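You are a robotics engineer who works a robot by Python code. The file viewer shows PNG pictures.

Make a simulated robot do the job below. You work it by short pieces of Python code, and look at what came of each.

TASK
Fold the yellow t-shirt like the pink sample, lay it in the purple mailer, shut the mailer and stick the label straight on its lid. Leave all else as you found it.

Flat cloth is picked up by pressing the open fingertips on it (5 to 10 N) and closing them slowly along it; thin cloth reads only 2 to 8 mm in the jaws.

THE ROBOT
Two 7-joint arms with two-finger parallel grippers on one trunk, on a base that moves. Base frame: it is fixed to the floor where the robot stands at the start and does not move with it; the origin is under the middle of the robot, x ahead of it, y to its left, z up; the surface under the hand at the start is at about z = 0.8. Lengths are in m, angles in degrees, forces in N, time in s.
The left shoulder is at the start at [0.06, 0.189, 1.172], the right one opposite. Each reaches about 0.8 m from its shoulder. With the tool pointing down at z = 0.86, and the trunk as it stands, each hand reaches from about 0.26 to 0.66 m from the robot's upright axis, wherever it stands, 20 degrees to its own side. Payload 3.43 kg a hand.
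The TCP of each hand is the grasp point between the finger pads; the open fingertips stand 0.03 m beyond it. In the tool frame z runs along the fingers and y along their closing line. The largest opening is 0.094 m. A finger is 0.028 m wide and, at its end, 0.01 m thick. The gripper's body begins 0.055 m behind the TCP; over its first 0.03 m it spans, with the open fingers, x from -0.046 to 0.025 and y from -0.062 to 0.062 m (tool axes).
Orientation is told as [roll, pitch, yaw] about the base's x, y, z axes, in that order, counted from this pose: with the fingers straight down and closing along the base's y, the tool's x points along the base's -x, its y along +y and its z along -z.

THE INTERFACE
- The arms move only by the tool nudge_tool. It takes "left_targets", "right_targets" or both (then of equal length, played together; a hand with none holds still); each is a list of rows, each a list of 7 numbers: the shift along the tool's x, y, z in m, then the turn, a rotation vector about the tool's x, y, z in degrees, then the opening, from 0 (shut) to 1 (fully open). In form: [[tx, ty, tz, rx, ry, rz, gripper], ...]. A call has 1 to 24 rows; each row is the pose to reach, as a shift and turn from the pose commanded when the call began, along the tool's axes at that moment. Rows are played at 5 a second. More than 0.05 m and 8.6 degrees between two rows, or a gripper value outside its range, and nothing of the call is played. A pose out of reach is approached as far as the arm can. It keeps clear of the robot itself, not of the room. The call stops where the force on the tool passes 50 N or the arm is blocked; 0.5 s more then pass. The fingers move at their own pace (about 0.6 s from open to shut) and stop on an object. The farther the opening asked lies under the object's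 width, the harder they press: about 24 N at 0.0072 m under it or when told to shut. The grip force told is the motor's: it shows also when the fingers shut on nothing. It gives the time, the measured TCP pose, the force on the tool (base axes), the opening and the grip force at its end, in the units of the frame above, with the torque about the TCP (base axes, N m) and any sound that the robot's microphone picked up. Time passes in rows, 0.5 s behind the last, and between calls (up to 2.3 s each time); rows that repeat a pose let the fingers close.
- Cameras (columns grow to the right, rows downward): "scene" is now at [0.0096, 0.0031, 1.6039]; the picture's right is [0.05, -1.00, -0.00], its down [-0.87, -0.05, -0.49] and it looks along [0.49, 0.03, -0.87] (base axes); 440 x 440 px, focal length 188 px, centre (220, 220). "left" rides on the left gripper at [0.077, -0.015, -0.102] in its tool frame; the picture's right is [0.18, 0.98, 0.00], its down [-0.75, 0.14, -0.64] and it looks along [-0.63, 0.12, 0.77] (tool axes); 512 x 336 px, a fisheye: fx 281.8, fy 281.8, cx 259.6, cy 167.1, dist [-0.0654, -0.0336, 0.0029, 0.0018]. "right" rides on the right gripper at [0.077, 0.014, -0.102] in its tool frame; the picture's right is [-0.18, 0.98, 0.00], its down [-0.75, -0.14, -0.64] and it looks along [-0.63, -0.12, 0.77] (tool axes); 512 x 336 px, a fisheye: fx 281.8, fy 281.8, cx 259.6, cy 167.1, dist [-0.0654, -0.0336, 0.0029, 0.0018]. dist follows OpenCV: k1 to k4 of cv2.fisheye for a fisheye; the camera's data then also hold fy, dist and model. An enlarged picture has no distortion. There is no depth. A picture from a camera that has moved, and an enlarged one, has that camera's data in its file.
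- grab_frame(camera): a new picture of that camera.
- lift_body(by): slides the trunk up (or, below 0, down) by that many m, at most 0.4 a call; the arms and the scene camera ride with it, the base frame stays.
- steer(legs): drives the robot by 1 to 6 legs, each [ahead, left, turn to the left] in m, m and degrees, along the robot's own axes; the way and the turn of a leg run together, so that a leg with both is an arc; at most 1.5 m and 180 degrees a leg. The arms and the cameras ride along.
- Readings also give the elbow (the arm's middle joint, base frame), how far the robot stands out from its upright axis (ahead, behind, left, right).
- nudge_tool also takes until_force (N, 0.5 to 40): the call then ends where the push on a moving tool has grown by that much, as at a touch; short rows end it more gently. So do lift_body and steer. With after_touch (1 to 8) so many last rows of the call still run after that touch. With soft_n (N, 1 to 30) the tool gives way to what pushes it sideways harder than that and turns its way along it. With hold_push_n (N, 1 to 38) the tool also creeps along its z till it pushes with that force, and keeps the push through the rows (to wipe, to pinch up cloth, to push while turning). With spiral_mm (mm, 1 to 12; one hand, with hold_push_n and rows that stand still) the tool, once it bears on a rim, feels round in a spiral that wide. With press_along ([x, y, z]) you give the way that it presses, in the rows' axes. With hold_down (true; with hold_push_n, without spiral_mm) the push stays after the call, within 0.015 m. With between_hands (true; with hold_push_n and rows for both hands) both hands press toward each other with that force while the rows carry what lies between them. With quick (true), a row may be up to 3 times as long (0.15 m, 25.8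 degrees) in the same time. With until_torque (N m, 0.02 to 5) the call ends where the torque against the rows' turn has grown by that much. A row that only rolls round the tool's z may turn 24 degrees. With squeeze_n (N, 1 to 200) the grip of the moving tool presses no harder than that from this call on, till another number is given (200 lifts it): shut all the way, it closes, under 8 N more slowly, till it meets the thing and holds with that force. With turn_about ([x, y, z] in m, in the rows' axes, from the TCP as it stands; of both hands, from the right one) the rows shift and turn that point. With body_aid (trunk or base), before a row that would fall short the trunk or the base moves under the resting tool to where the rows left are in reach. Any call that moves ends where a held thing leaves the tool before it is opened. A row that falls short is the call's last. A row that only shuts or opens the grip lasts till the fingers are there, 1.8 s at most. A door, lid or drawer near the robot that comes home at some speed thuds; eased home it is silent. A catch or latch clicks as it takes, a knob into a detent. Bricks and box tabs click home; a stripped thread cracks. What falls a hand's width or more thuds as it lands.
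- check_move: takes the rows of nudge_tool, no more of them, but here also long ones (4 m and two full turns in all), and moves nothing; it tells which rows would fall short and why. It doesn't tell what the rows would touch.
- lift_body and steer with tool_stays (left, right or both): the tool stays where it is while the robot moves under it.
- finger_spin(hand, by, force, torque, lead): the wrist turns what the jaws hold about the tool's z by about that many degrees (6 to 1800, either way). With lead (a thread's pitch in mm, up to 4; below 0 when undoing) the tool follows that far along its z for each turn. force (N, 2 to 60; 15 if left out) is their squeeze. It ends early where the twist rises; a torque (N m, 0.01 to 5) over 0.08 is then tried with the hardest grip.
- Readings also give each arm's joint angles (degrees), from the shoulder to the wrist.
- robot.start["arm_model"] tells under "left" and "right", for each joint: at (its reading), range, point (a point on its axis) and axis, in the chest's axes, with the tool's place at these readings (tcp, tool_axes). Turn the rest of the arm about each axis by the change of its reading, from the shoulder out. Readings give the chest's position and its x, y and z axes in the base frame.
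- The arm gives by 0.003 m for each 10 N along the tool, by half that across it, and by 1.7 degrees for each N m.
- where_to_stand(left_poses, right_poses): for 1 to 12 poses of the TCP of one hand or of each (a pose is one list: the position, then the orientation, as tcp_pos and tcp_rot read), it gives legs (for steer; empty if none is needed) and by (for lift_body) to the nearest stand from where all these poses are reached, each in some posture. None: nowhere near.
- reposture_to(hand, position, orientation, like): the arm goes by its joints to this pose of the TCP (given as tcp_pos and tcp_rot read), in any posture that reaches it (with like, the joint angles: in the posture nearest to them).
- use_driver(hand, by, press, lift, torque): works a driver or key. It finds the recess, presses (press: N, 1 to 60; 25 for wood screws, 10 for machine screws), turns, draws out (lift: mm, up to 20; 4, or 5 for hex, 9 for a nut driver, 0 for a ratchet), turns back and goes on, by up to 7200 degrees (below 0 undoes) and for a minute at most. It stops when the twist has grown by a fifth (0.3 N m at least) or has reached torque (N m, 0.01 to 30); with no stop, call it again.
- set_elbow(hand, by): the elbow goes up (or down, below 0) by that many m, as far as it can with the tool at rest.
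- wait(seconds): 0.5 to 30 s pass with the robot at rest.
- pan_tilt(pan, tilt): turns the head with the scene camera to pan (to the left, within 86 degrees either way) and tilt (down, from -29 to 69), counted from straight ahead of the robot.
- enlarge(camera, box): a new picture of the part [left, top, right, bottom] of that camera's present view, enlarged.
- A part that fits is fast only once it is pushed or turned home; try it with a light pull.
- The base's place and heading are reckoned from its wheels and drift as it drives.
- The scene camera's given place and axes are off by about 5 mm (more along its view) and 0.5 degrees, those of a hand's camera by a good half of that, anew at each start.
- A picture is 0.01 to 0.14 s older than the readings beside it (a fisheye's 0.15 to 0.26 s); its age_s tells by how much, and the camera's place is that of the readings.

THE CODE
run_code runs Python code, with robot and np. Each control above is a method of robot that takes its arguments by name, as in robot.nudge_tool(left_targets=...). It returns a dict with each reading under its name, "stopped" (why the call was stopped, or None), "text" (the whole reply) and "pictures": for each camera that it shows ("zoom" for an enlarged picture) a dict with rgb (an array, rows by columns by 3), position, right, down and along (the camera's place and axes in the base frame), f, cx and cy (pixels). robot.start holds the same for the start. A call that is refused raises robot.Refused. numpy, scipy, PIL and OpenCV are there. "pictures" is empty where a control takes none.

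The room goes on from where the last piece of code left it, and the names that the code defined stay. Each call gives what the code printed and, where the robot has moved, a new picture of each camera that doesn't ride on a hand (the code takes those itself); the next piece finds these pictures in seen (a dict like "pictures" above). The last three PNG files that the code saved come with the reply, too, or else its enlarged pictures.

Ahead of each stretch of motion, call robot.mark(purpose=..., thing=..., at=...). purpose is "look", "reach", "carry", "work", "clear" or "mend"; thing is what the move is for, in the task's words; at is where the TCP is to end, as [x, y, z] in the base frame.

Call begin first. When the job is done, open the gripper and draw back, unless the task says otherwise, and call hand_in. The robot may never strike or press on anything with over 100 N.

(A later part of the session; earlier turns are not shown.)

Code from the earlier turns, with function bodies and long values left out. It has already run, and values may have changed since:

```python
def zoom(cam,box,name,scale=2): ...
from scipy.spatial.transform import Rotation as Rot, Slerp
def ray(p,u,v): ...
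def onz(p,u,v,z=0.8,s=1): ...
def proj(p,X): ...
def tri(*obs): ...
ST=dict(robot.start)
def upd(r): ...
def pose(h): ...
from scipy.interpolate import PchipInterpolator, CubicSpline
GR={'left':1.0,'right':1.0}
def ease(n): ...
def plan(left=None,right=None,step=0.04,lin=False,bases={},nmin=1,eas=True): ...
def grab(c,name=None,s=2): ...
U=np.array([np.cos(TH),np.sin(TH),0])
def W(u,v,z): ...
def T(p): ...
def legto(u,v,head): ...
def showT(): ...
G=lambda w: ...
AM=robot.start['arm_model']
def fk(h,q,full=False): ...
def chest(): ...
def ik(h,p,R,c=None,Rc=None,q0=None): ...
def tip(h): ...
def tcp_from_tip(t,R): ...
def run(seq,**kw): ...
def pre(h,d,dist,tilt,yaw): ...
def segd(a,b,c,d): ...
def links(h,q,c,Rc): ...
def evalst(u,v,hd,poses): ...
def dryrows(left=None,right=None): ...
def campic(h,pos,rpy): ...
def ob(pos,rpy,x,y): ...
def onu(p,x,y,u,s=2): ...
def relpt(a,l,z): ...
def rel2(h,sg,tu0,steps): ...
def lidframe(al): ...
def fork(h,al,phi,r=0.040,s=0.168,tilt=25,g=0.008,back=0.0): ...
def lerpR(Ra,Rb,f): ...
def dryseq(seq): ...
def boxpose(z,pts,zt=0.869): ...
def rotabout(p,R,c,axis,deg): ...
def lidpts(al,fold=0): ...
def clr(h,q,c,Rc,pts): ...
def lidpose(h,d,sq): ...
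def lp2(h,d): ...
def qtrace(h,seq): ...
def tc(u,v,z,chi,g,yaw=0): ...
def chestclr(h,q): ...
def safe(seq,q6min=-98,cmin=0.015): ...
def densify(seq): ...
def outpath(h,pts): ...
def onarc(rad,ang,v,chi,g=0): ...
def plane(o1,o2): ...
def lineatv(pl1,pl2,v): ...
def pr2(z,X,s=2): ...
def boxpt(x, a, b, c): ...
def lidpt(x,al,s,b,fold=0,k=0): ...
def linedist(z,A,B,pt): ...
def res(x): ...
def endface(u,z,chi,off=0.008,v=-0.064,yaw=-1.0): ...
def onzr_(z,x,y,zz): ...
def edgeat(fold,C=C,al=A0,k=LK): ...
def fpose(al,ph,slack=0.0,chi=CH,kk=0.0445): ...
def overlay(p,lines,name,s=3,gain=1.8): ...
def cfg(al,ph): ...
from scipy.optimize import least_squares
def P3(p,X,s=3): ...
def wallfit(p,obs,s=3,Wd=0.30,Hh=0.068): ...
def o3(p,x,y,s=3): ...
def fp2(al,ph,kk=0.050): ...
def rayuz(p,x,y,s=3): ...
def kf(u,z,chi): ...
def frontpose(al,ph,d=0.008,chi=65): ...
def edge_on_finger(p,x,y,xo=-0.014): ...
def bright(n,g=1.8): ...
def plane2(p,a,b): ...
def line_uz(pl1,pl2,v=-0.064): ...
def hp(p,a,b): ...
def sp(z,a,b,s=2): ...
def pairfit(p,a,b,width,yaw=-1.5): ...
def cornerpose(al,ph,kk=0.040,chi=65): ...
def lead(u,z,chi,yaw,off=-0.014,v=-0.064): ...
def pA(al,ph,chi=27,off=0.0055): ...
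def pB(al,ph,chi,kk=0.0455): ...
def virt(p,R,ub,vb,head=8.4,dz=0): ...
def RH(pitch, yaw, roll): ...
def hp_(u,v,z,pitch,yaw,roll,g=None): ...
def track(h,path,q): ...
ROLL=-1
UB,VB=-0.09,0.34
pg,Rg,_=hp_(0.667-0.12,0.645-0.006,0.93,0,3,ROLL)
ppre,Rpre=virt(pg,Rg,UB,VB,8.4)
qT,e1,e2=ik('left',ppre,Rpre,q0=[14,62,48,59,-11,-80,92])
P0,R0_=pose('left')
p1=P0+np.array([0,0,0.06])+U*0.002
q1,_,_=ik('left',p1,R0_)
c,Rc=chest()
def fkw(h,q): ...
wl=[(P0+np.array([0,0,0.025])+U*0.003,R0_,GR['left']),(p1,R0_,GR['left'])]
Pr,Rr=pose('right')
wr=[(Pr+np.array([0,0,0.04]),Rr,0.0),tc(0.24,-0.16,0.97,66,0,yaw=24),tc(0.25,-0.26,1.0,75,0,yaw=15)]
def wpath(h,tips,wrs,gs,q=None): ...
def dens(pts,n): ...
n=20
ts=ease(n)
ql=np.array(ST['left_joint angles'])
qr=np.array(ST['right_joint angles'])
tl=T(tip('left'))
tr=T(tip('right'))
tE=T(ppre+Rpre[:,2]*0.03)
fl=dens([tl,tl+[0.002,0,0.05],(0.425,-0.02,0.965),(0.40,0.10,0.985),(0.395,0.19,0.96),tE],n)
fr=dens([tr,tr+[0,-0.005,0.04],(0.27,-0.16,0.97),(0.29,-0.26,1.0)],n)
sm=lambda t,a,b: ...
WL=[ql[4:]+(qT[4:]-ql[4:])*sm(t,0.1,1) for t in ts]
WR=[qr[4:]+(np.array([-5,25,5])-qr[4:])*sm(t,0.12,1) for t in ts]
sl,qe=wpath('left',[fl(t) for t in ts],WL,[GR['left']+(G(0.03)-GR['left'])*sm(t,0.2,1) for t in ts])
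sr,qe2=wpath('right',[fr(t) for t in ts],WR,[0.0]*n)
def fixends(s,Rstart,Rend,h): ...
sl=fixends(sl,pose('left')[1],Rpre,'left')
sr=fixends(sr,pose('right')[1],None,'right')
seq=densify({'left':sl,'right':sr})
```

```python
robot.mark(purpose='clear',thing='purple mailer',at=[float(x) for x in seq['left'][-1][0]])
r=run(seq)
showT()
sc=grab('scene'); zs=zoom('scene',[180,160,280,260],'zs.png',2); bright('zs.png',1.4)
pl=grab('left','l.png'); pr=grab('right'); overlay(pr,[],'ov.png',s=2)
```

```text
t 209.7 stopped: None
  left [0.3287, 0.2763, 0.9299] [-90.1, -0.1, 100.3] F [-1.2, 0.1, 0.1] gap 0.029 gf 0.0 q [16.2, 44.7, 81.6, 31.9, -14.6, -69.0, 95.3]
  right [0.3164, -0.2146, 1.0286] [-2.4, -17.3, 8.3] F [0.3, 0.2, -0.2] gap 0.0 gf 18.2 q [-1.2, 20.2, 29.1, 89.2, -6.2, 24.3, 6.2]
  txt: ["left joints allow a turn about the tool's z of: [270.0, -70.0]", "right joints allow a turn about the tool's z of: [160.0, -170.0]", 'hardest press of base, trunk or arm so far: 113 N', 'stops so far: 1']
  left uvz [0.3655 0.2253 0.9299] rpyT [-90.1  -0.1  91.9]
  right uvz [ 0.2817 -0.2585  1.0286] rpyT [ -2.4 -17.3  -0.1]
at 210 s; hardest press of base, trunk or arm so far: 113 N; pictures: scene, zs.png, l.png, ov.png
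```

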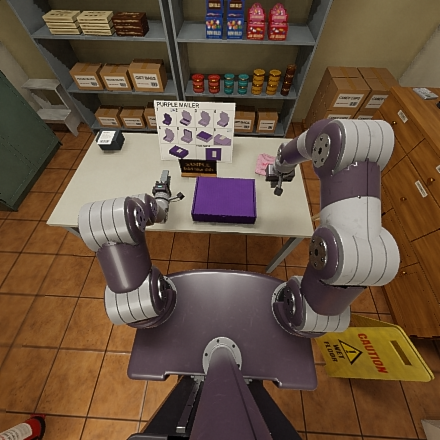

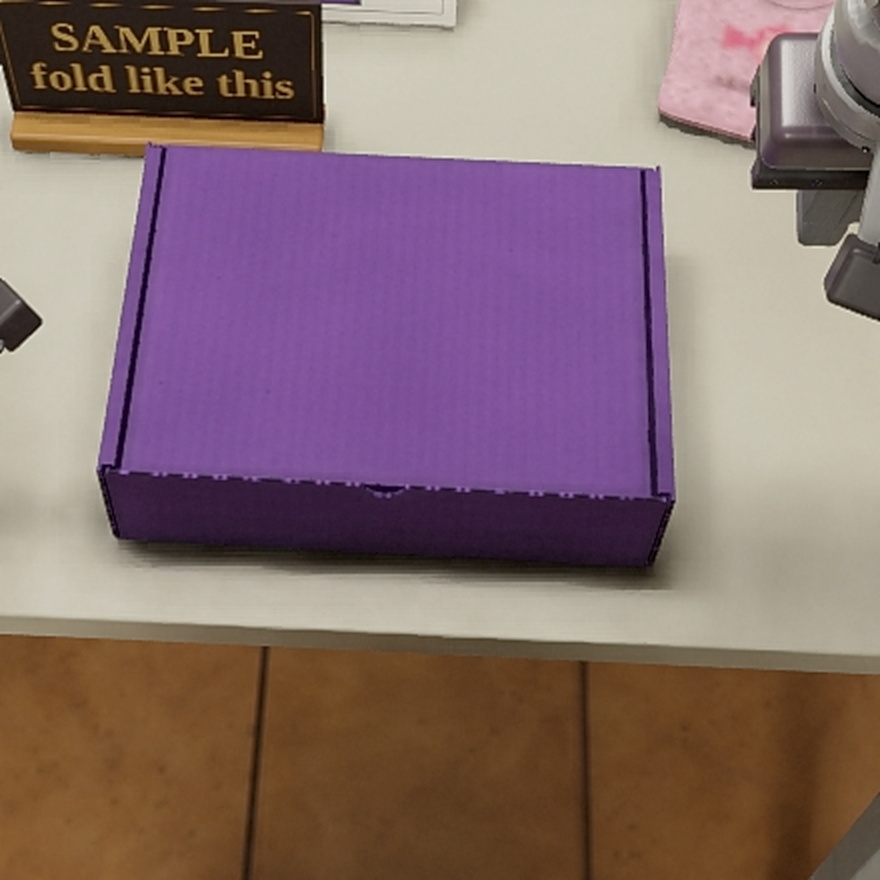

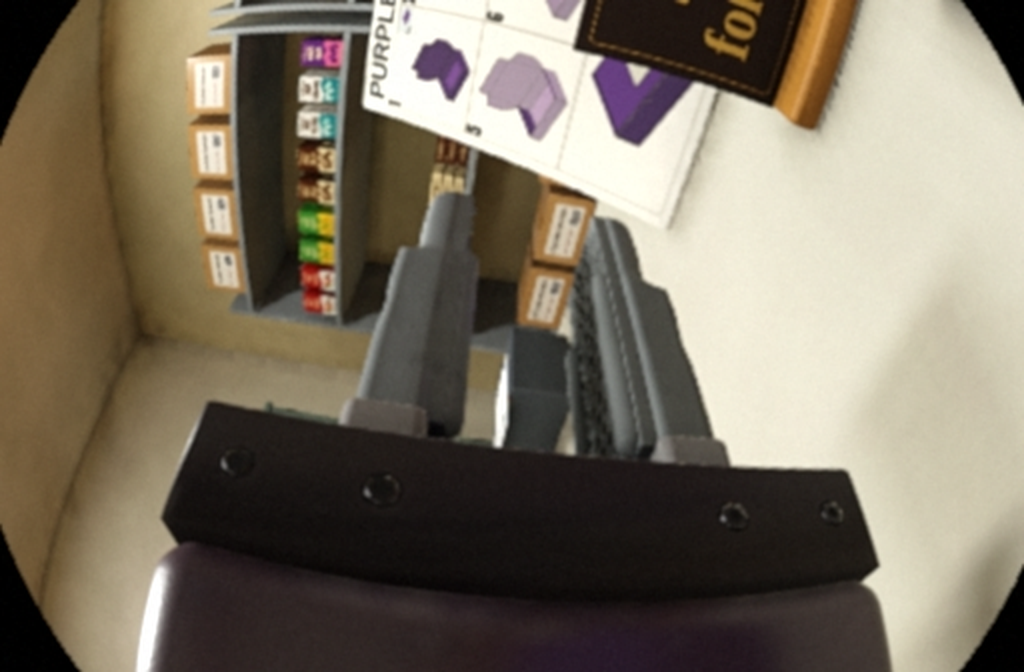

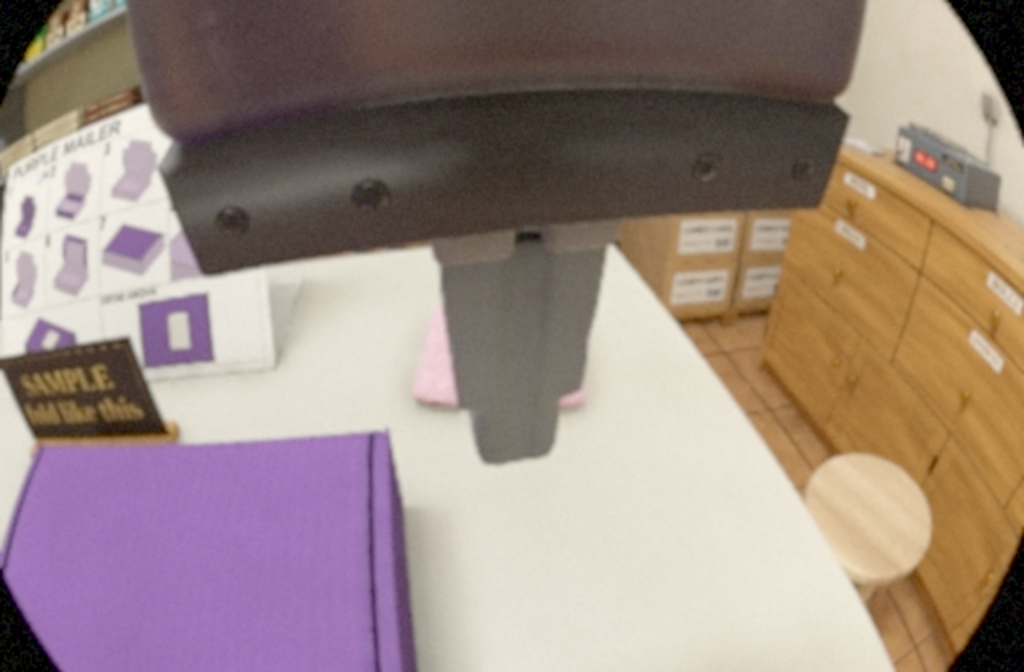

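```python
LID=np.array([T(onz(zs,x,y,0.877,2)) for x,y in ((148,146),(660,168),(675,499),(99,467))]); print(LID.round(4),LID.mean(0).round(4))
d=LID[0]+LID[3]-LID[1]-LID[2]; print('yaw',np.degrees(np.arctan2(-d[0],d[1])),np.linalg.norm(LID-np.roll(LID,1,0),axis=1).round(4))
for px in ((45,421),(15,425),(5,438)): print(T(onz(sc,*px,0.03)).round(3))
print(legto(UB,VB,8.4))
zc=zoom('scene',[150,130,240,180],'zc.png',2)
zq=zoom('scene',[0,300,140,440],'zq.png',1.5)
```

```text
[[ 0.427   0.0857  0.877 ]
 [ 0.4226 -0.2117  0.877 ]
 [ 0.201  -0.2084  0.877 ]
 [ 0.208   0.089   0.877 ]] [ 0.3147 -0.0614  0.877 ]
yaw -1.1030888865433939 [0.2191 0.2974 0.2215 0.2974]
[-0.781  0.973  0.03 ]
[-0.805  1.144  0.03 ]
[-0.86   1.171  0.03 ]
[0.15191618380410132, 0.4045865226692943, 0.9000000000000004]
at 210 s; hardest press of base, trunk or arm so far: 113 N; pictures: zc.png, zq.png
```

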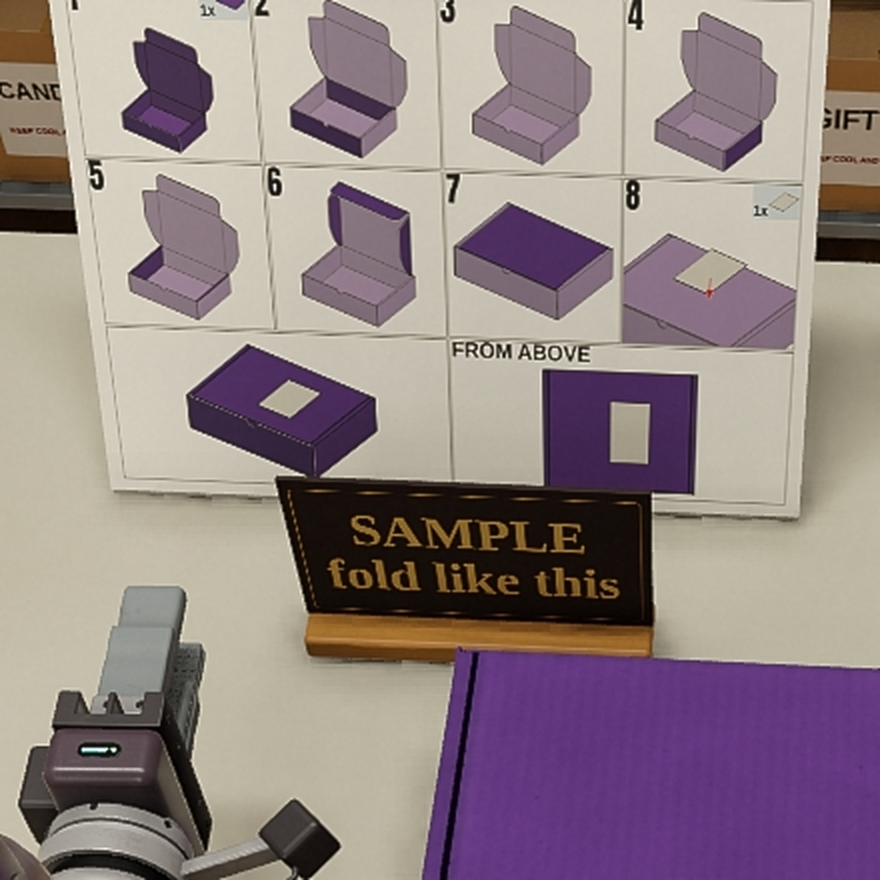

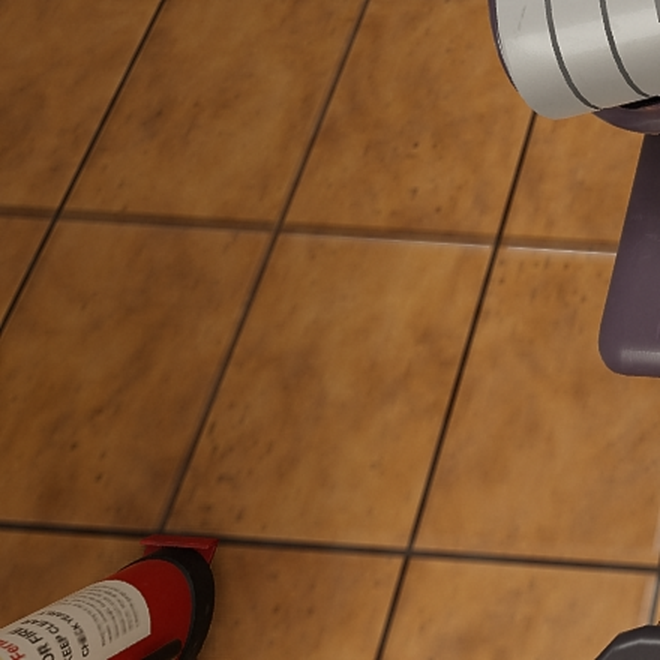

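```python
robot.mark(purpose='reach',thing='label',at=[float(x) for x in hp_(0.667,0.645,0.879,0,3,ROLL)[0]])
r=upd(robot.steer(legs=[legto(UB,VB,8.4)])); print(r['stopped'],ST['robot x, y, heading'],ST['chest position']); showT()
sc=grab('scene')
c0=proj(sc,W(0.66,0.645,0.88))[0]; print(c0)
zl=zoom('scene',[int(c0[0]-28),int(c0[1]-26),int(c0[0]+28),int(c0[1]+30)],'zl.png',2)
pl=grab('left','l.png')
```

```text
None [-0.1348, 0.3273, 8.1] [-0.1295, 0.3283, 1.1779]
  left uvz [0.5229 0.6375 0.9307] rpyT [-90.1  -0.1  92.3]
  right uvz [0.4427 0.1528 1.0287] rpyT [ -2.3 -17.3   0.2]
[170.8283 164.7009]
at 212 s; hardest press of base, trunk or arm so far: 113 N; pictures: scene, zl.png, l.png
```

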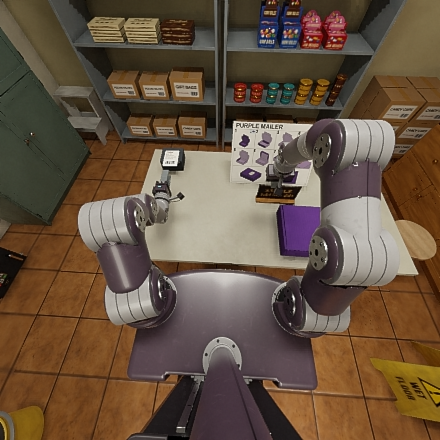

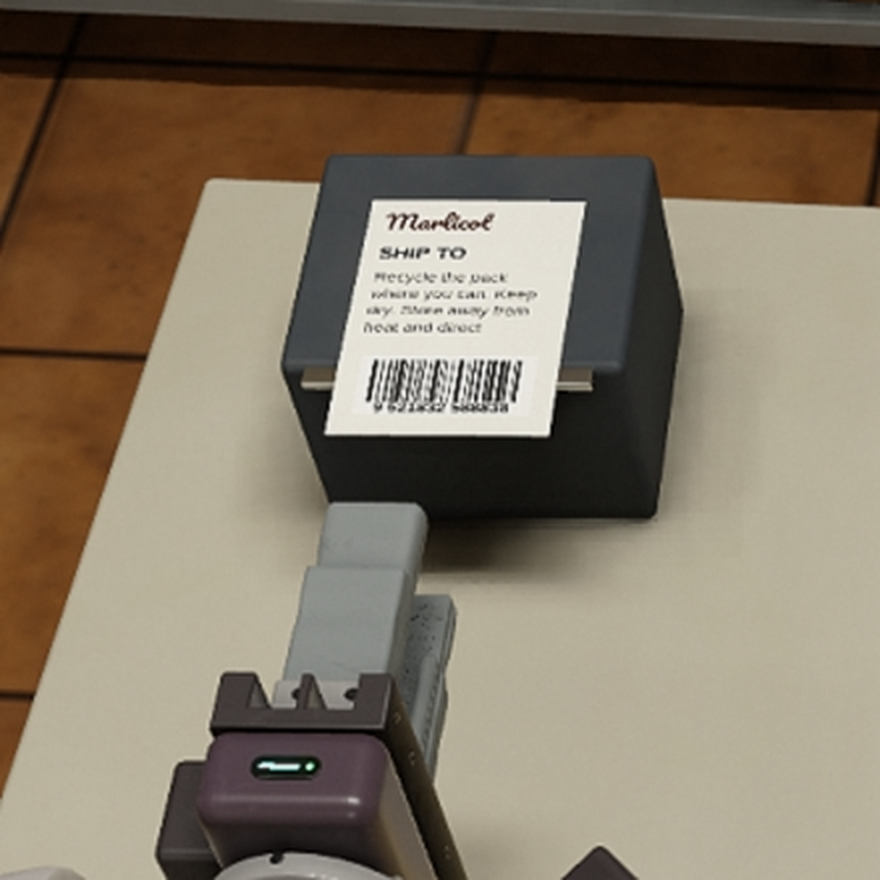

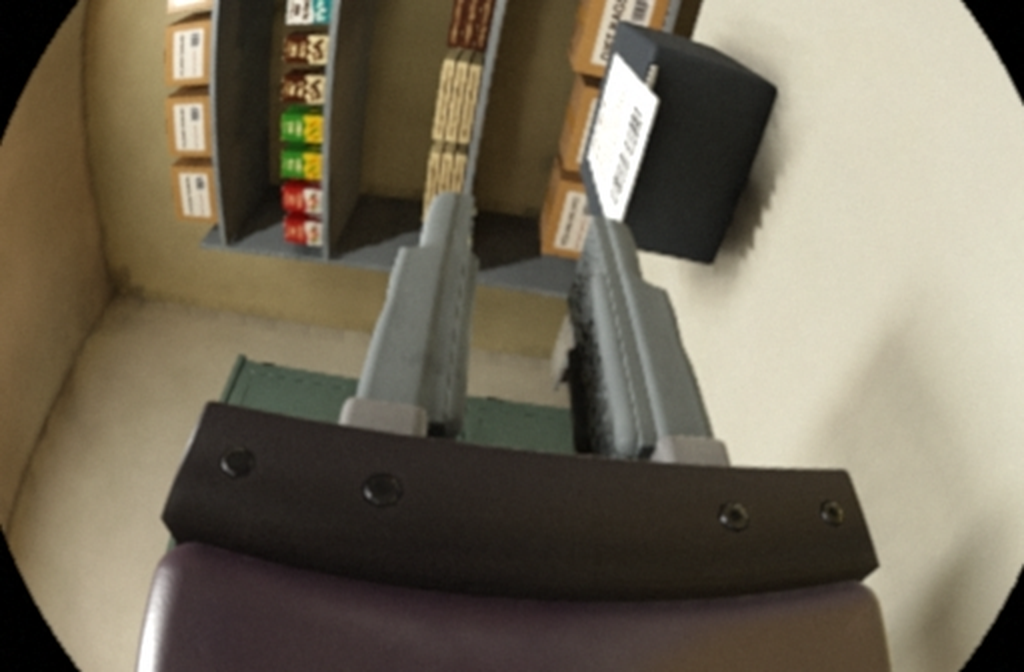

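```python
zh=zoom('left',[250,0,400,150],'zh.png',2)
P,R=pose('left'); gp=0.029/2
cs=np.array([P+R[:,2]*0.03+R[:,0]*a+R[:,1]*b for b in (-gp-0.01,-gp,gp,gp+0.01) for a in (-0.014,0.014)])
print(np.c_[[T(x) for x in cs]].round(4)); print((proj(zl,cs)*2).round(0).tolist()); print((proj(pl,cs)*2).round(0).tolist())
```

```text
[[0.5523 0.6527 0.9553]
 [0.5534 0.6247 0.9552]
 [0.5523 0.6527 0.9453]
 [0.5535 0.6247 0.9452]
 [0.5524 0.6528 0.9163]
 [0.5535 0.6248 0.9162]
 [0.5524 0.6528 0.9063]
 [0.5535 0.6248 0.9062]]
[[307.0, 494.0], [400.0, 495.0], [316.0, 518.0], [408.0, 518.0], [341.0, 584.0], [431.0, 585.0], [349.0, 607.0], [438.0, 607.0]]
[[424.0, 275.0], [435.0, 187.0], [459.0, 280.0], [473.0, 193.0], [558.0, 295.0], [582.0, 211.0], [592.0, 300.0], [618.0, 218.0]]
at 212 s; hardest press of base, trunk or arm so far: 113 N; pictures: zh.png
```

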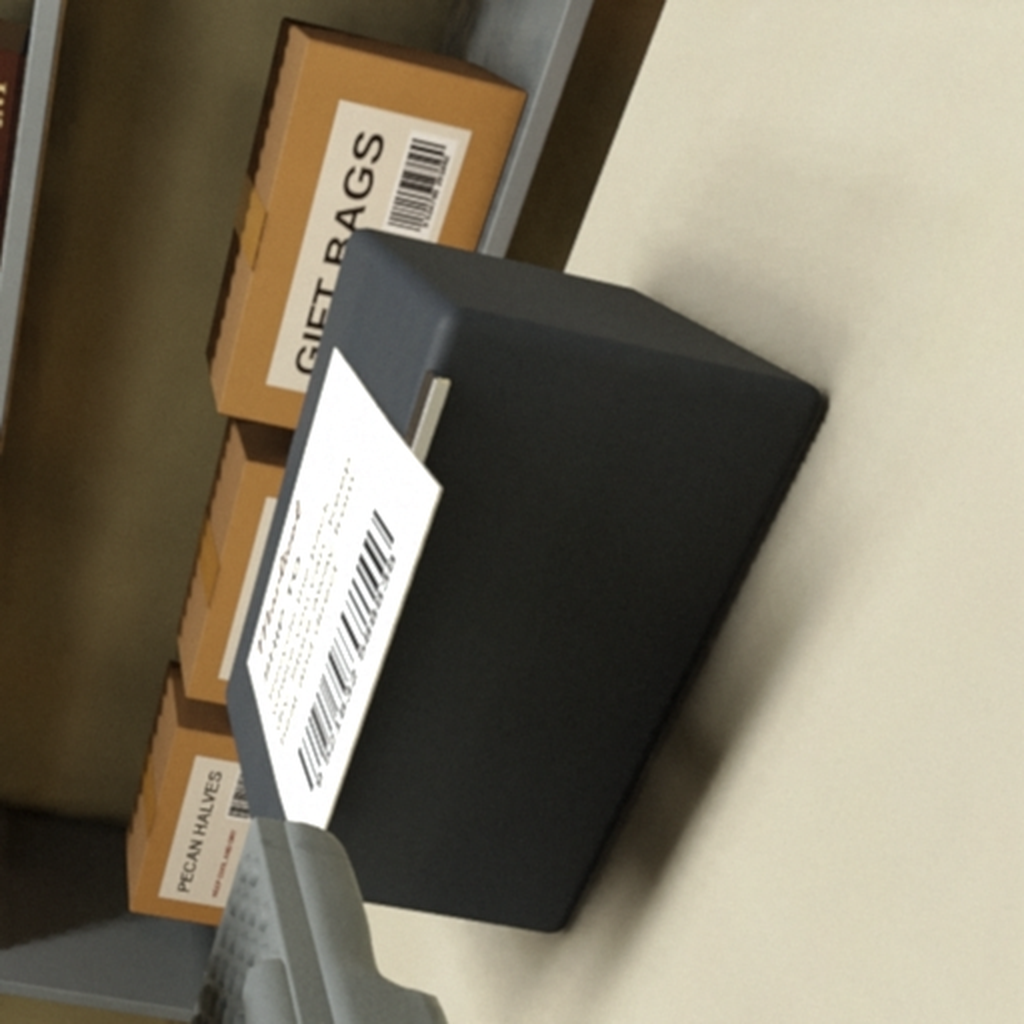

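```python
bx,by=23,9
for n,a,b in (('far R',(586,202),(335,347)),('far L',(373,199),(247,662)),('near R',(551,437),(443,489)),('bar R',(593,381),(436,378))):
    X,e=tri((zl,a[0]-bx,a[1]-by,2),(zh,*b,2)); X2,e2=tri((zl,*a,2),(zh,*b,2)); print(n,T(X).round(4),e,'| raw',T(X2).round(4),e2)
for zz in (0.878,0.882):
    L=np.array([T(onz(zl,x-bx,y-by,zz,2)) for x,y in ((373,199),(586,202),(551,437),(324,434))]); print(zz,L.round(4)[:,:2].tolist(),np.linalg.norm(L-np.roll(L,1,0),axis=1).round(4))
    d=(L[0]+L[1]-L[2]-L[3]); print('yaw',np.degrees(np.arctan2(d[1],d[0])),'front mid',((L[2]+L[3])/2).round(4),'bar',T(onz(zl,575-bx,381-by,zz-0.001,2)).round(4))
```

```text
far R [0.7806 0.626  0.8725] [0.0021, 0.0021] | raw [0.7765 0.6211 0.8727] [0.002, 0.002]
far L [0.78   0.7041 0.8719] [0.0016, 0.0016] | raw [0.7723 0.6972 0.8737] [0.0019, 0.0019]
near R [0.6671 0.6211 0.8704] [0.0015, 0.0015] | raw [0.6617 0.6159 0.8718] [0.0023, 0.0023]
bar R [0.6938 0.6104 0.8706] [0.0018, 0.0018] | raw [0.6896 0.6057 0.8711] [0.0021, 0.0021]
0.878 [[0.7724, 0.7026], [0.7744, 0.626], [0.6594, 0.6198], [0.6572, 0.697]] [0.1153 0.0766 0.1152 0.0773]
yaw 2.9409772886718124 front mid [0.6583 0.6584 0.878 ] bar [0.687  0.6162 0.877 ]
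0.882 [[0.7678, 0.7007], [0.7698, 0.6245], [0.6554, 0.6183], [0.6532, 0.6951]] [0.1147 0.0762 0.1145 0.0768]
yaw 2.940977288671793 front mid [0.6543 0.6567 0.882 ] bar [0.6829 0.6147 0.881 ]
at 212 s; hardest press of base, trunk or arm so far: 113 N; pictures: none, as the robot has not moved
```

```python
w=[hp_(0.60,0.653,0.888,2.5,3,ROLL,G(0.03)),hp_(0.645,0.659,0.8725,3,3,ROLL,G(0.03))]
seq,b=plan(w,None,step=0.025); safe(seq)
robot.mark(purpose='reach',thing='label',at=[float(x) for x in hp_(0.687,0.661,0.871,3,3,ROLL)[0]])
r=run(seq); showT()
sc=grab('scene'); c0=proj(sc,W(0.68,0.66,0.88))[0]
zl=zoom('scene',[int(c0[0]-20),int(c0[1]-20),int(c0[0]+20),int(c0[1]+20)],'zl.png',2)
pl=grab('left'); zh=zoom('left',[170,20,350,200],'zh.png',2)
P,R=pose('left'); gp=ST['left_gripper_gap']/2 if 'left_gripper_gap' in ST else 0.0145
print([k for k in ST if k.startswith('left')])
cs=np.array([P+R[:,2]*0.03+R[:,0]*a+R[:,1]*b for b in (-gp-0.01,-gp,gp,gp+0.01) for a in (-0.014,0.014)])
print((proj(zl,cs)*2).round(0).tolist()); print((proj(zh,cs)*2).round(0).tolist())
```

```text
left min q6 -68.1 min chest clr 0.127 last q [ 15.1  79.   48.9  16.2 -15.  -52.1  98.8]
t 214.4 stopped: None
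  left [0.5127, 0.7416, 0.8733] [-86.9, 0.0, 101.3] F [-1.1, 0.3, 0.0] gap 0.029 gf 0.1 q [15.2, 78.3, 49.6, 16.5, -15.2, -52.3, 98.8]
  txt: ["left joints allow a turn about the tool's z of: [270.0, -70.0]", 'hardest press of base, trunk or arm so far: 113 N', 'stops so far: 1']
  left uvz [0.6155 0.6587 0.8733] rpyT [-86.9   0.   92.9]
  right uvz [0.4431 0.1538 1.0287] rpyT [ -2.4 -17.3   0.3]
['left_tcp_pos', 'left_tcp_rot', 'left_wrist_force', 'left_ft_torque', 'left_finger_gap', 'left_gripper_force', 'left_joint angles', 'left_elbow', "left joints allow a turn about the tool's z of", 'left_mean force', 'left hand out of reach, approached as far as the arm can']
[[357.0, 509.0], [475.0, 509.0], [368.0, 542.0], [485.0, 542.0], [397.0, 634.0], [511.0, 634.0], [407.0, 665.0], [520.0, 664.0]]
[[284.0, 705.0], [305.0, 485.0], [368.0, 718.0], [400.0, 502.0], [607.0, 755.0], [667.0, 548.0], [687.0, 767.0], [756.0, 563.0]]
at 214 s; hardest press of base, trunk or arm so far: 113 N; pictures: scene, zl.png, zh.png
```

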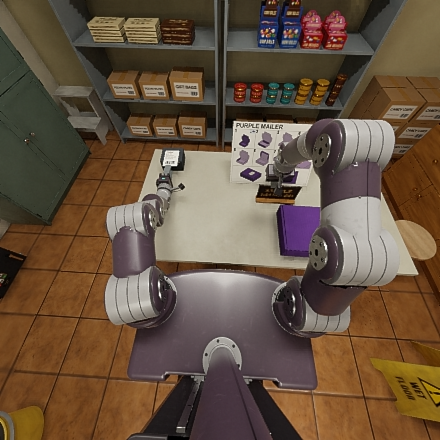

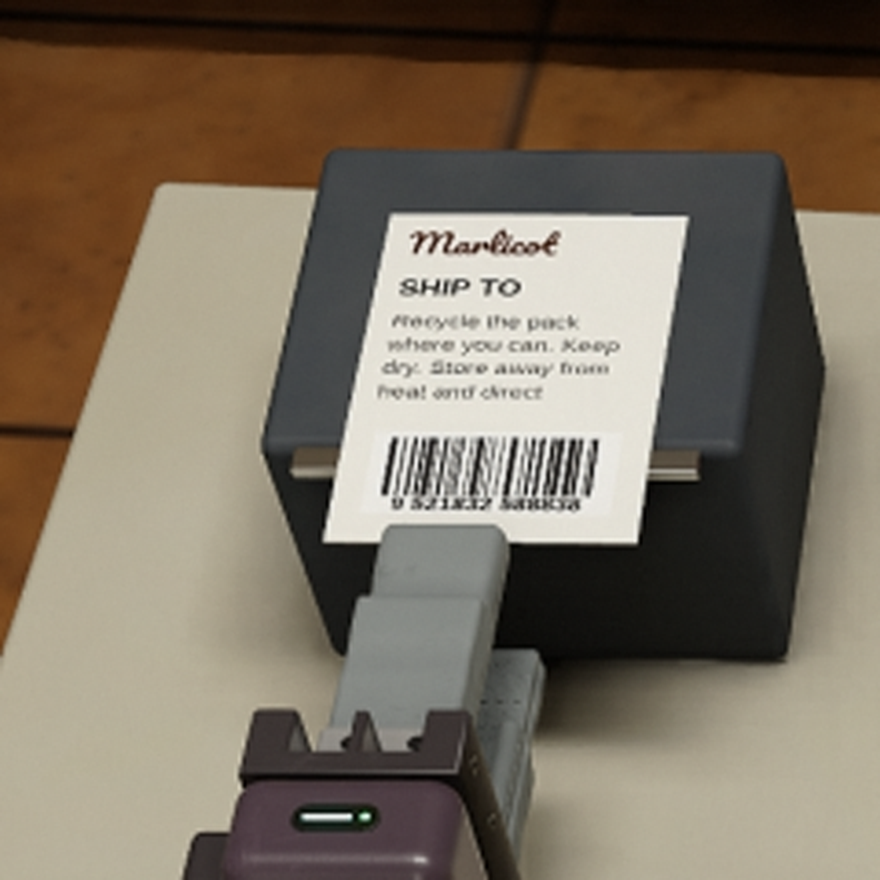

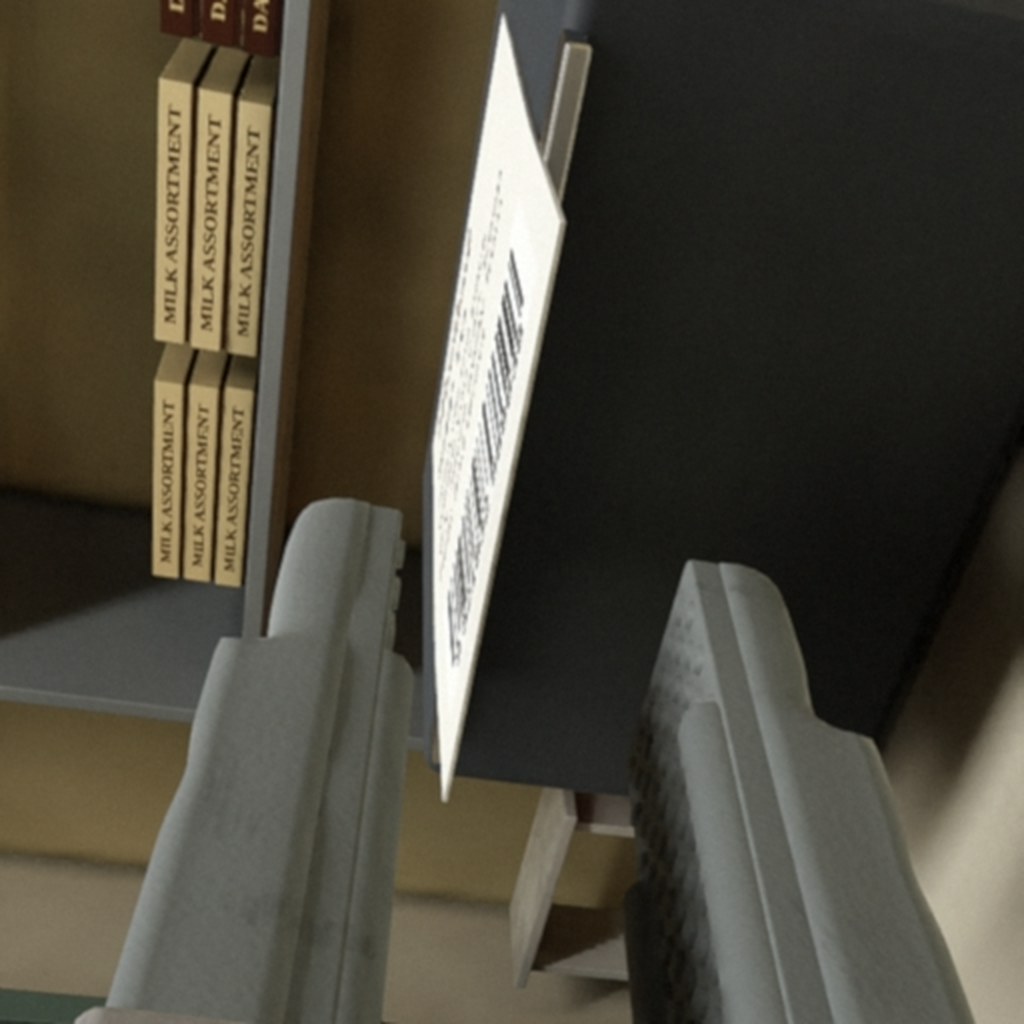

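```python
P,R=pose('left')
for hb in ((0,0),(12,11)):
    o,d1=ray(zh,(445-hb[0])/2,(802-hb[1])/2); o,d2=ray(zh,(566-hb[0])/2,(220-hb[1])/2)
    ax=W(-np.sin(np.radians(2.95)),np.cos(np.radians(2.95)),0)
    for wd in (0.0762,0.0775):
        t=np.linalg.lstsq(np.stack([d1,-d2],1),ax*wd,rcond=None)[0]; A=o+t[0]*d1; B=o+t[1]*d2
        print(hb,wd,T(A).round(4),T(B).round(4),'mid',T((A+B)/2).round(4),'tool',(R.T@((A+B)/2-P)).round(4))
bx,by=28,15
for n,a,b in (('near L',(323,543),(445,802)),('near R',(639,544),(566,220)),('far R',(689,215),(504,14)),('bar R',(699,467),(566,44))):
    X,e=tri((zl,a[0]-bx,a[1]-by,2),(zh,b[0]-12,b[1]-11,2)); print(n,T(X).round(4),e)
```

```text
(0, 0) 0.0762 [0.6572 0.6961 0.8734] [0.661 0.62  0.873] mid [0.6591 0.658  0.8732] tool [ 0.0029 -0.0023  0.0434]
(0, 0) 0.0775 [0.6595 0.6981 0.8731] [0.6635 0.6207 0.8726] mid [0.6615 0.6594 0.8729] tool [ 0.0016 -0.002   0.0459]
(12, 11) 0.0762 [0.6588 0.6957 0.8751] [0.6626 0.6196 0.8742] mid [0.6607 0.6577 0.8747] tool [ 0.0033 -0.0038  0.0449]
(12, 11) 0.0775 [0.6611 0.6978 0.8748] [0.665  0.6204 0.8739] mid [0.6631 0.6591 0.8743] tool [ 0.0021 -0.0036  0.0474]
near L [0.6607 0.6977 0.8748] [0.0003, 0.0003]
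near R [0.6648 0.6209 0.8739] [0.0005, 0.0005]
far R [0.7782 0.6256 0.8757] [0.001, 0.001]
bar R [0.6908 0.6102 0.8744] [0.0004, 0.0004]
at 214 s; hardest press of base, trunk or arm so far: 113 N; pictures: none, as the robot has not moved
```

```python
g0=G(0.03)
rows=[hp_(0.645+0.036*f,0.659+0.0013*f,0.8728+0.0012*min(1,2*f),3-1.0*f,2.95,ROLL,g0+(G(0.014)-g0)*max(0,(f-0.4)/0.6)) for f in (0.2,0.5,0.8,1.0)]
rows.append((rows[-1][0],rows[-1][1],0.0))
safe({'left':rows})
r=run({'left':rows}); showT(); print(ST['left_finger_gap'],ST['left_gripper_force'],ST['left_wrist_force'],ST['chest position'])
sc=grab('scene'); zl=zoom('scene',[int(c0[0]-20),int(c0[1]-20),int(c0[0]+20),int(c0[1]+20)],'zl.png',2)
pl=grab('left'); zh=zoom('left',[170,20,350,200],'zh.png',2)
```

```text
left min q6 -51.0 min chest clr 0.146 last q [ 14.1  91.4  33.1  12.1 -15.2 -45.7 100.4]
t 216.0 stopped: None
  left [0.548, 0.7464, 0.8764] [-88.0, 0.1, 101.2] F [-0.2, -0.4, 1.8] gap 0.0008 gf 2.9 q [14.2, 89.3, 32.4, 17.2, -15.0, -48.0, 99.9]
  txt: ["left joints allow a turn about the tool's z of: [270.0, -70.0]", 'hardest press of base, trunk or arm so far: 113 N', 'stops so far: 1']
  left uvz [0.6512 0.6583 0.8764] rpyT [-88.    0.1  92.8]
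  right uvz [0.4429 0.1535 1.0286] rpyT [ -2.4 -17.3   0.2]
0.0008 2.9 [-0.2, -0.4, 1.8] [-0.1289, 0.3295, 1.1765]
at 216 s; hardest press of base, trunk or arm so far: 113 N; pictures: scene, zl.png, zh.png
```

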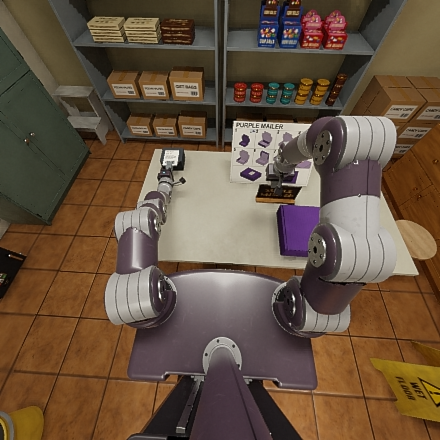

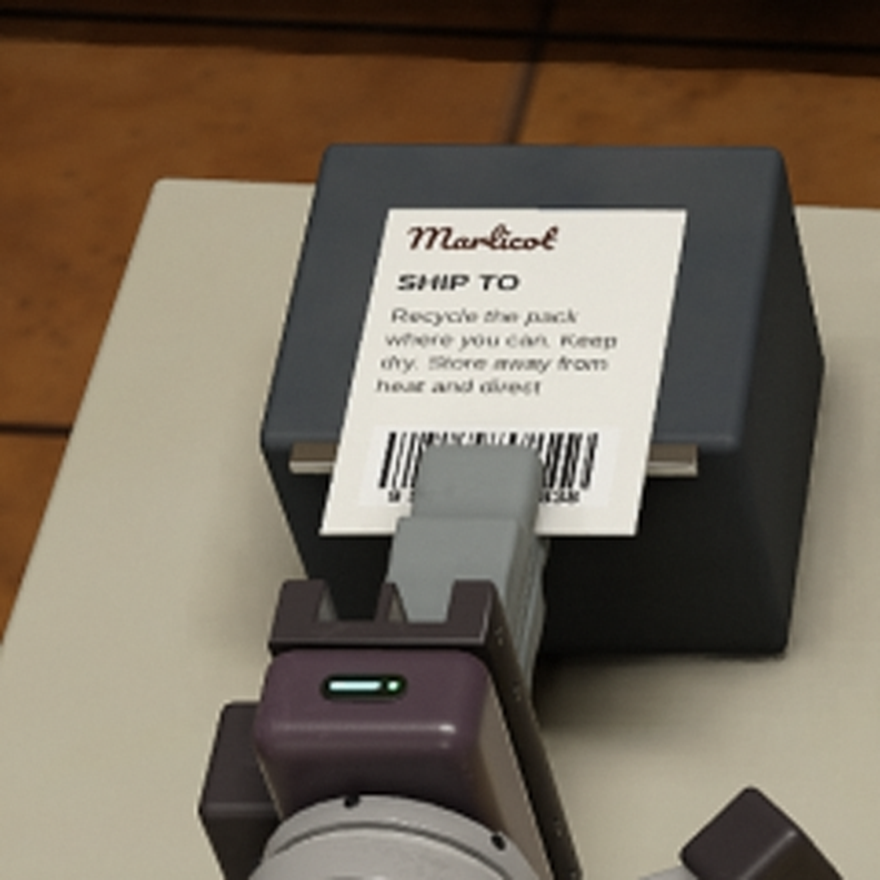

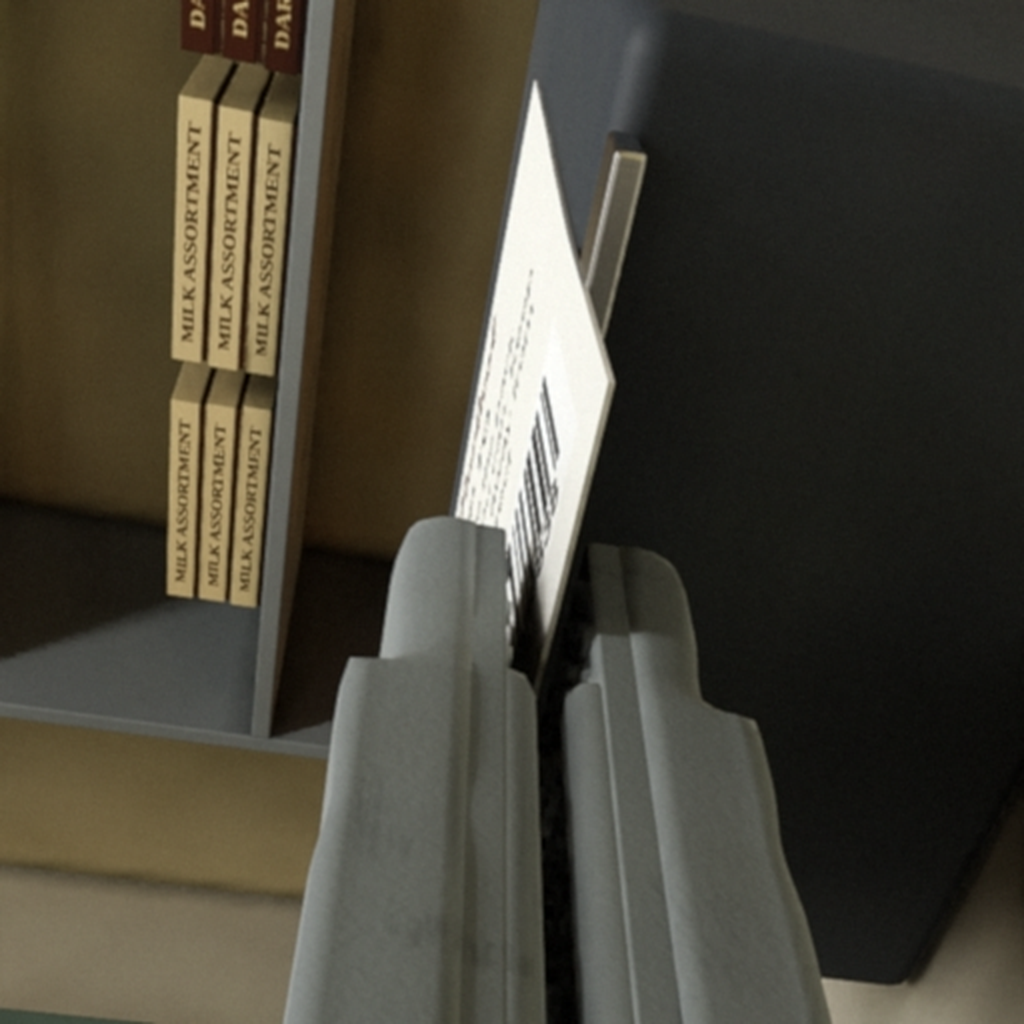

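```python
g=robot.grab_frame(camera='left'); print(g['text']); pl=g['pictures']['left']
zh=zoom('left',[170,20,350,200],'zh.png',2)
```

```text
taken
at 216 s; hardest press of base, trunk or arm so far: 113 N; pictures: zh.png
```

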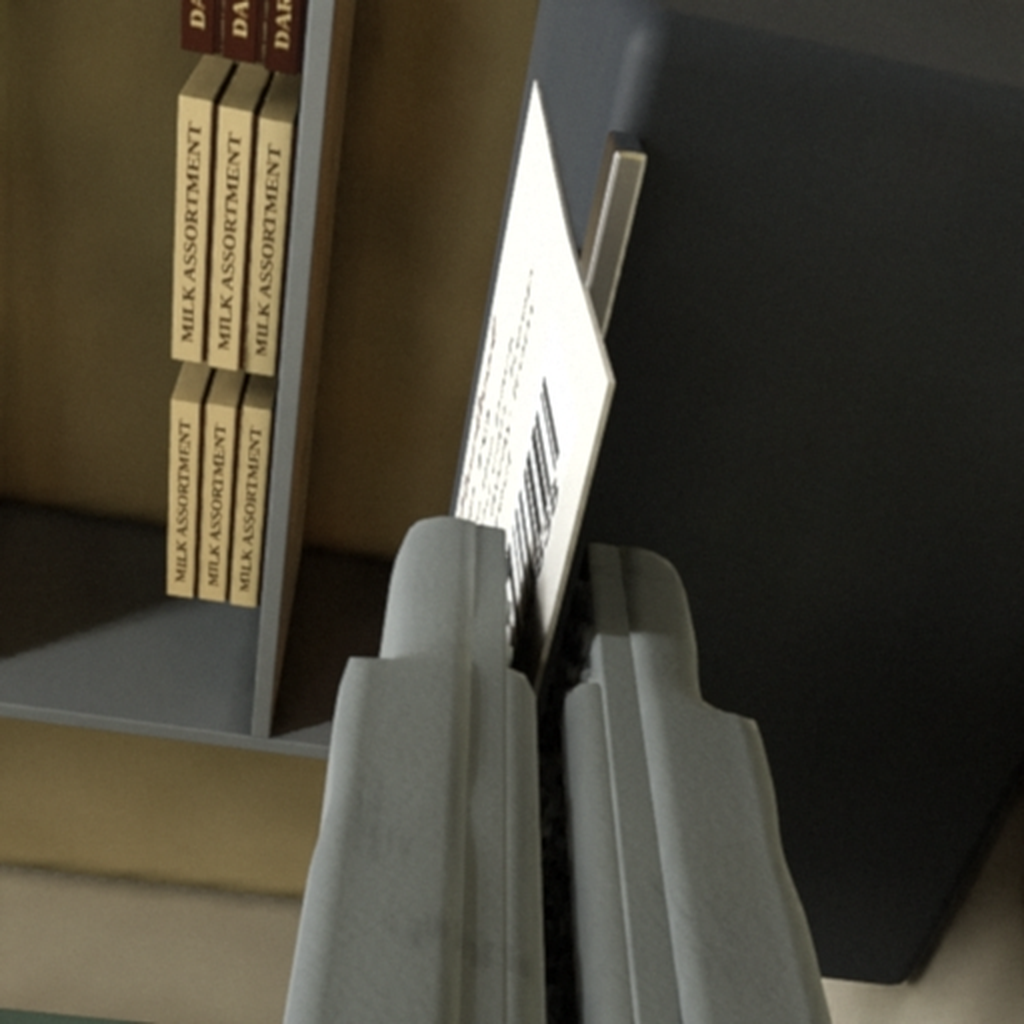

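```python
r=upd(robot.wait(seconds=0.5)); print(ST['left_finger_gap'],ST['left_gripper_force'],ST['left_wrist_force'],ST.get('left_mean force'),ST['left_ft_torque']); showT()
pl=grab('left'); zh=zoom('left',[170,20,350,200],'zh.png',2)
```

```text
0.0005 23.6 [-0.1, 0.6, 3.8] [-0.25, -0.59, 2.29] [0.09, -0.27, -0.18]
  left uvz [0.6511 0.6582 0.8764] rpyT [-88.3  -0.1  93.1]
  right uvz [0.4431 0.1534 1.0285] rpyT [ -2.4 -17.3   0.2]
at 217 s; hardest press of base, trunk or arm so far: 113 N; pictures: scene, zh.png
```

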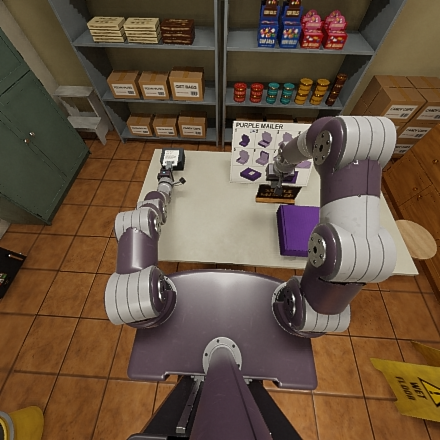

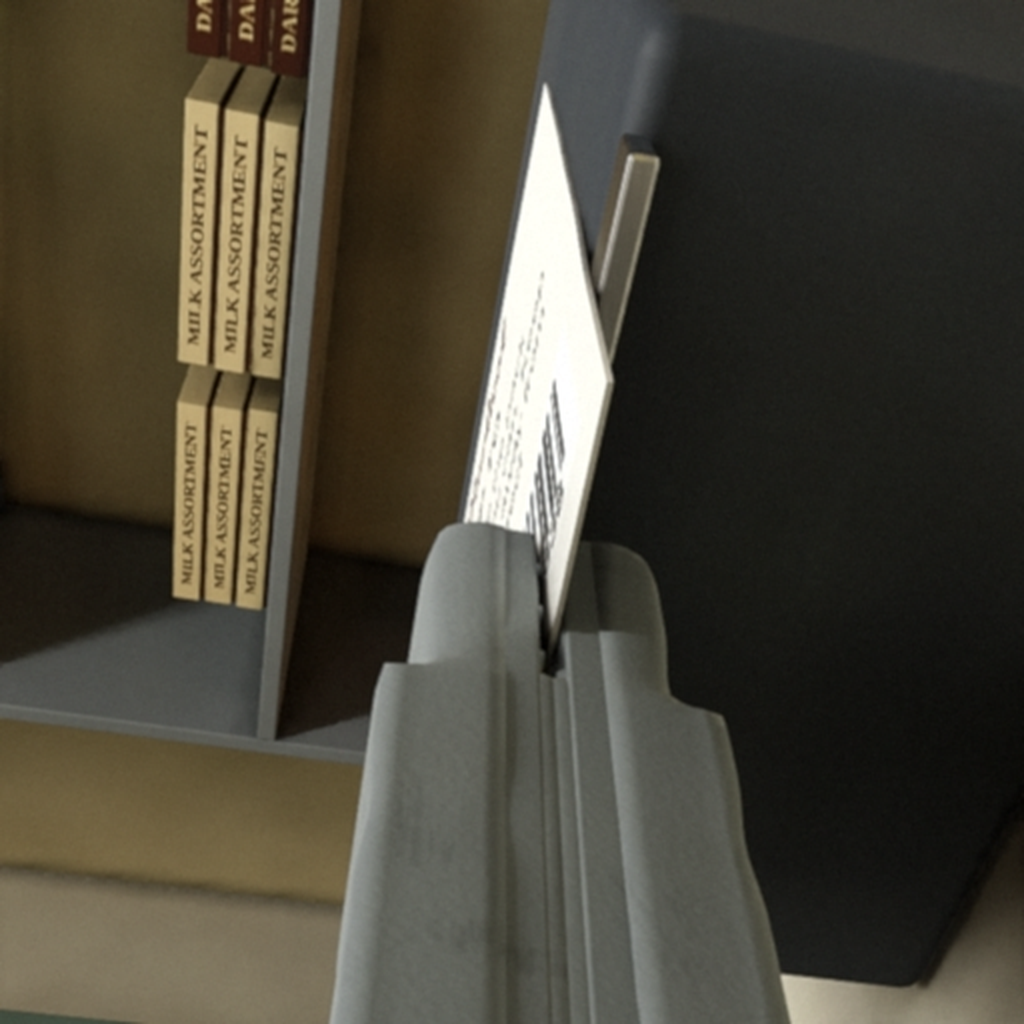

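```python
t0=T(tip('left')); print(t0)
rows=[hp_(t0[0]+du,t0[1]+du*0.052,t0[2]+dz,2,2.95,ROLL,0.0) for du,dz in ((-0.002,0.003),(-0.007,0.008),(-0.016,0.016),(-0.028,0.026))]
robot.mark(purpose='carry',thing='label',at=[float(x) for x in hp_(0.28,-0.06,0.9,14,-1.1,ROLL)[0]])
r=run({'left':rows},until_force=15); showT(); print(ST['left_finger_gap'],ST['left_gripper_force'],ST['left_wrist_force'],ST['left_ft_torque'])
sc=grab('scene'); zl=zoom('scene',[int(c0[0]-20),int(c0[1]-20),int(c0[0]+20),int(c0[1]+20)],'zl.png',2)
pl=grab('left'); zh=zoom('left',[170,10,350,190],'zh.png',2)
```

```text
[0.6811 0.6599 0.8755]
t 218.5 stopped: None
  left [0.5197, 0.7408, 0.901] [-87.8, -0.1, 101.5] F [-1.0, 0.6, -0.2] gap 0.0005 gf 23.5 q [14.7, 72.2, 48.3, 25.3, -13.9, -54.5, 97.7]
  txt: ["left joints allow a turn about the tool's z of: [270.0, -70.0]", 'hardest press of base, trunk or arm so far: 113 N', 'stops so far: 1']
  left uvz [0.6223 0.6569 0.901 ] rpyT [-87.8  -0.1  93.1]
  right uvz [0.4431 0.1538 1.0286] rpyT [ -2.4 -17.3   0.3]
0.0005 23.5 [-1.0, 0.6, -0.2] [0.02, -0.02, -0.12]
at 219 s; hardest press of base, trunk or arm so far: 113 N; pictures: scene, zl.png, zh.png
```

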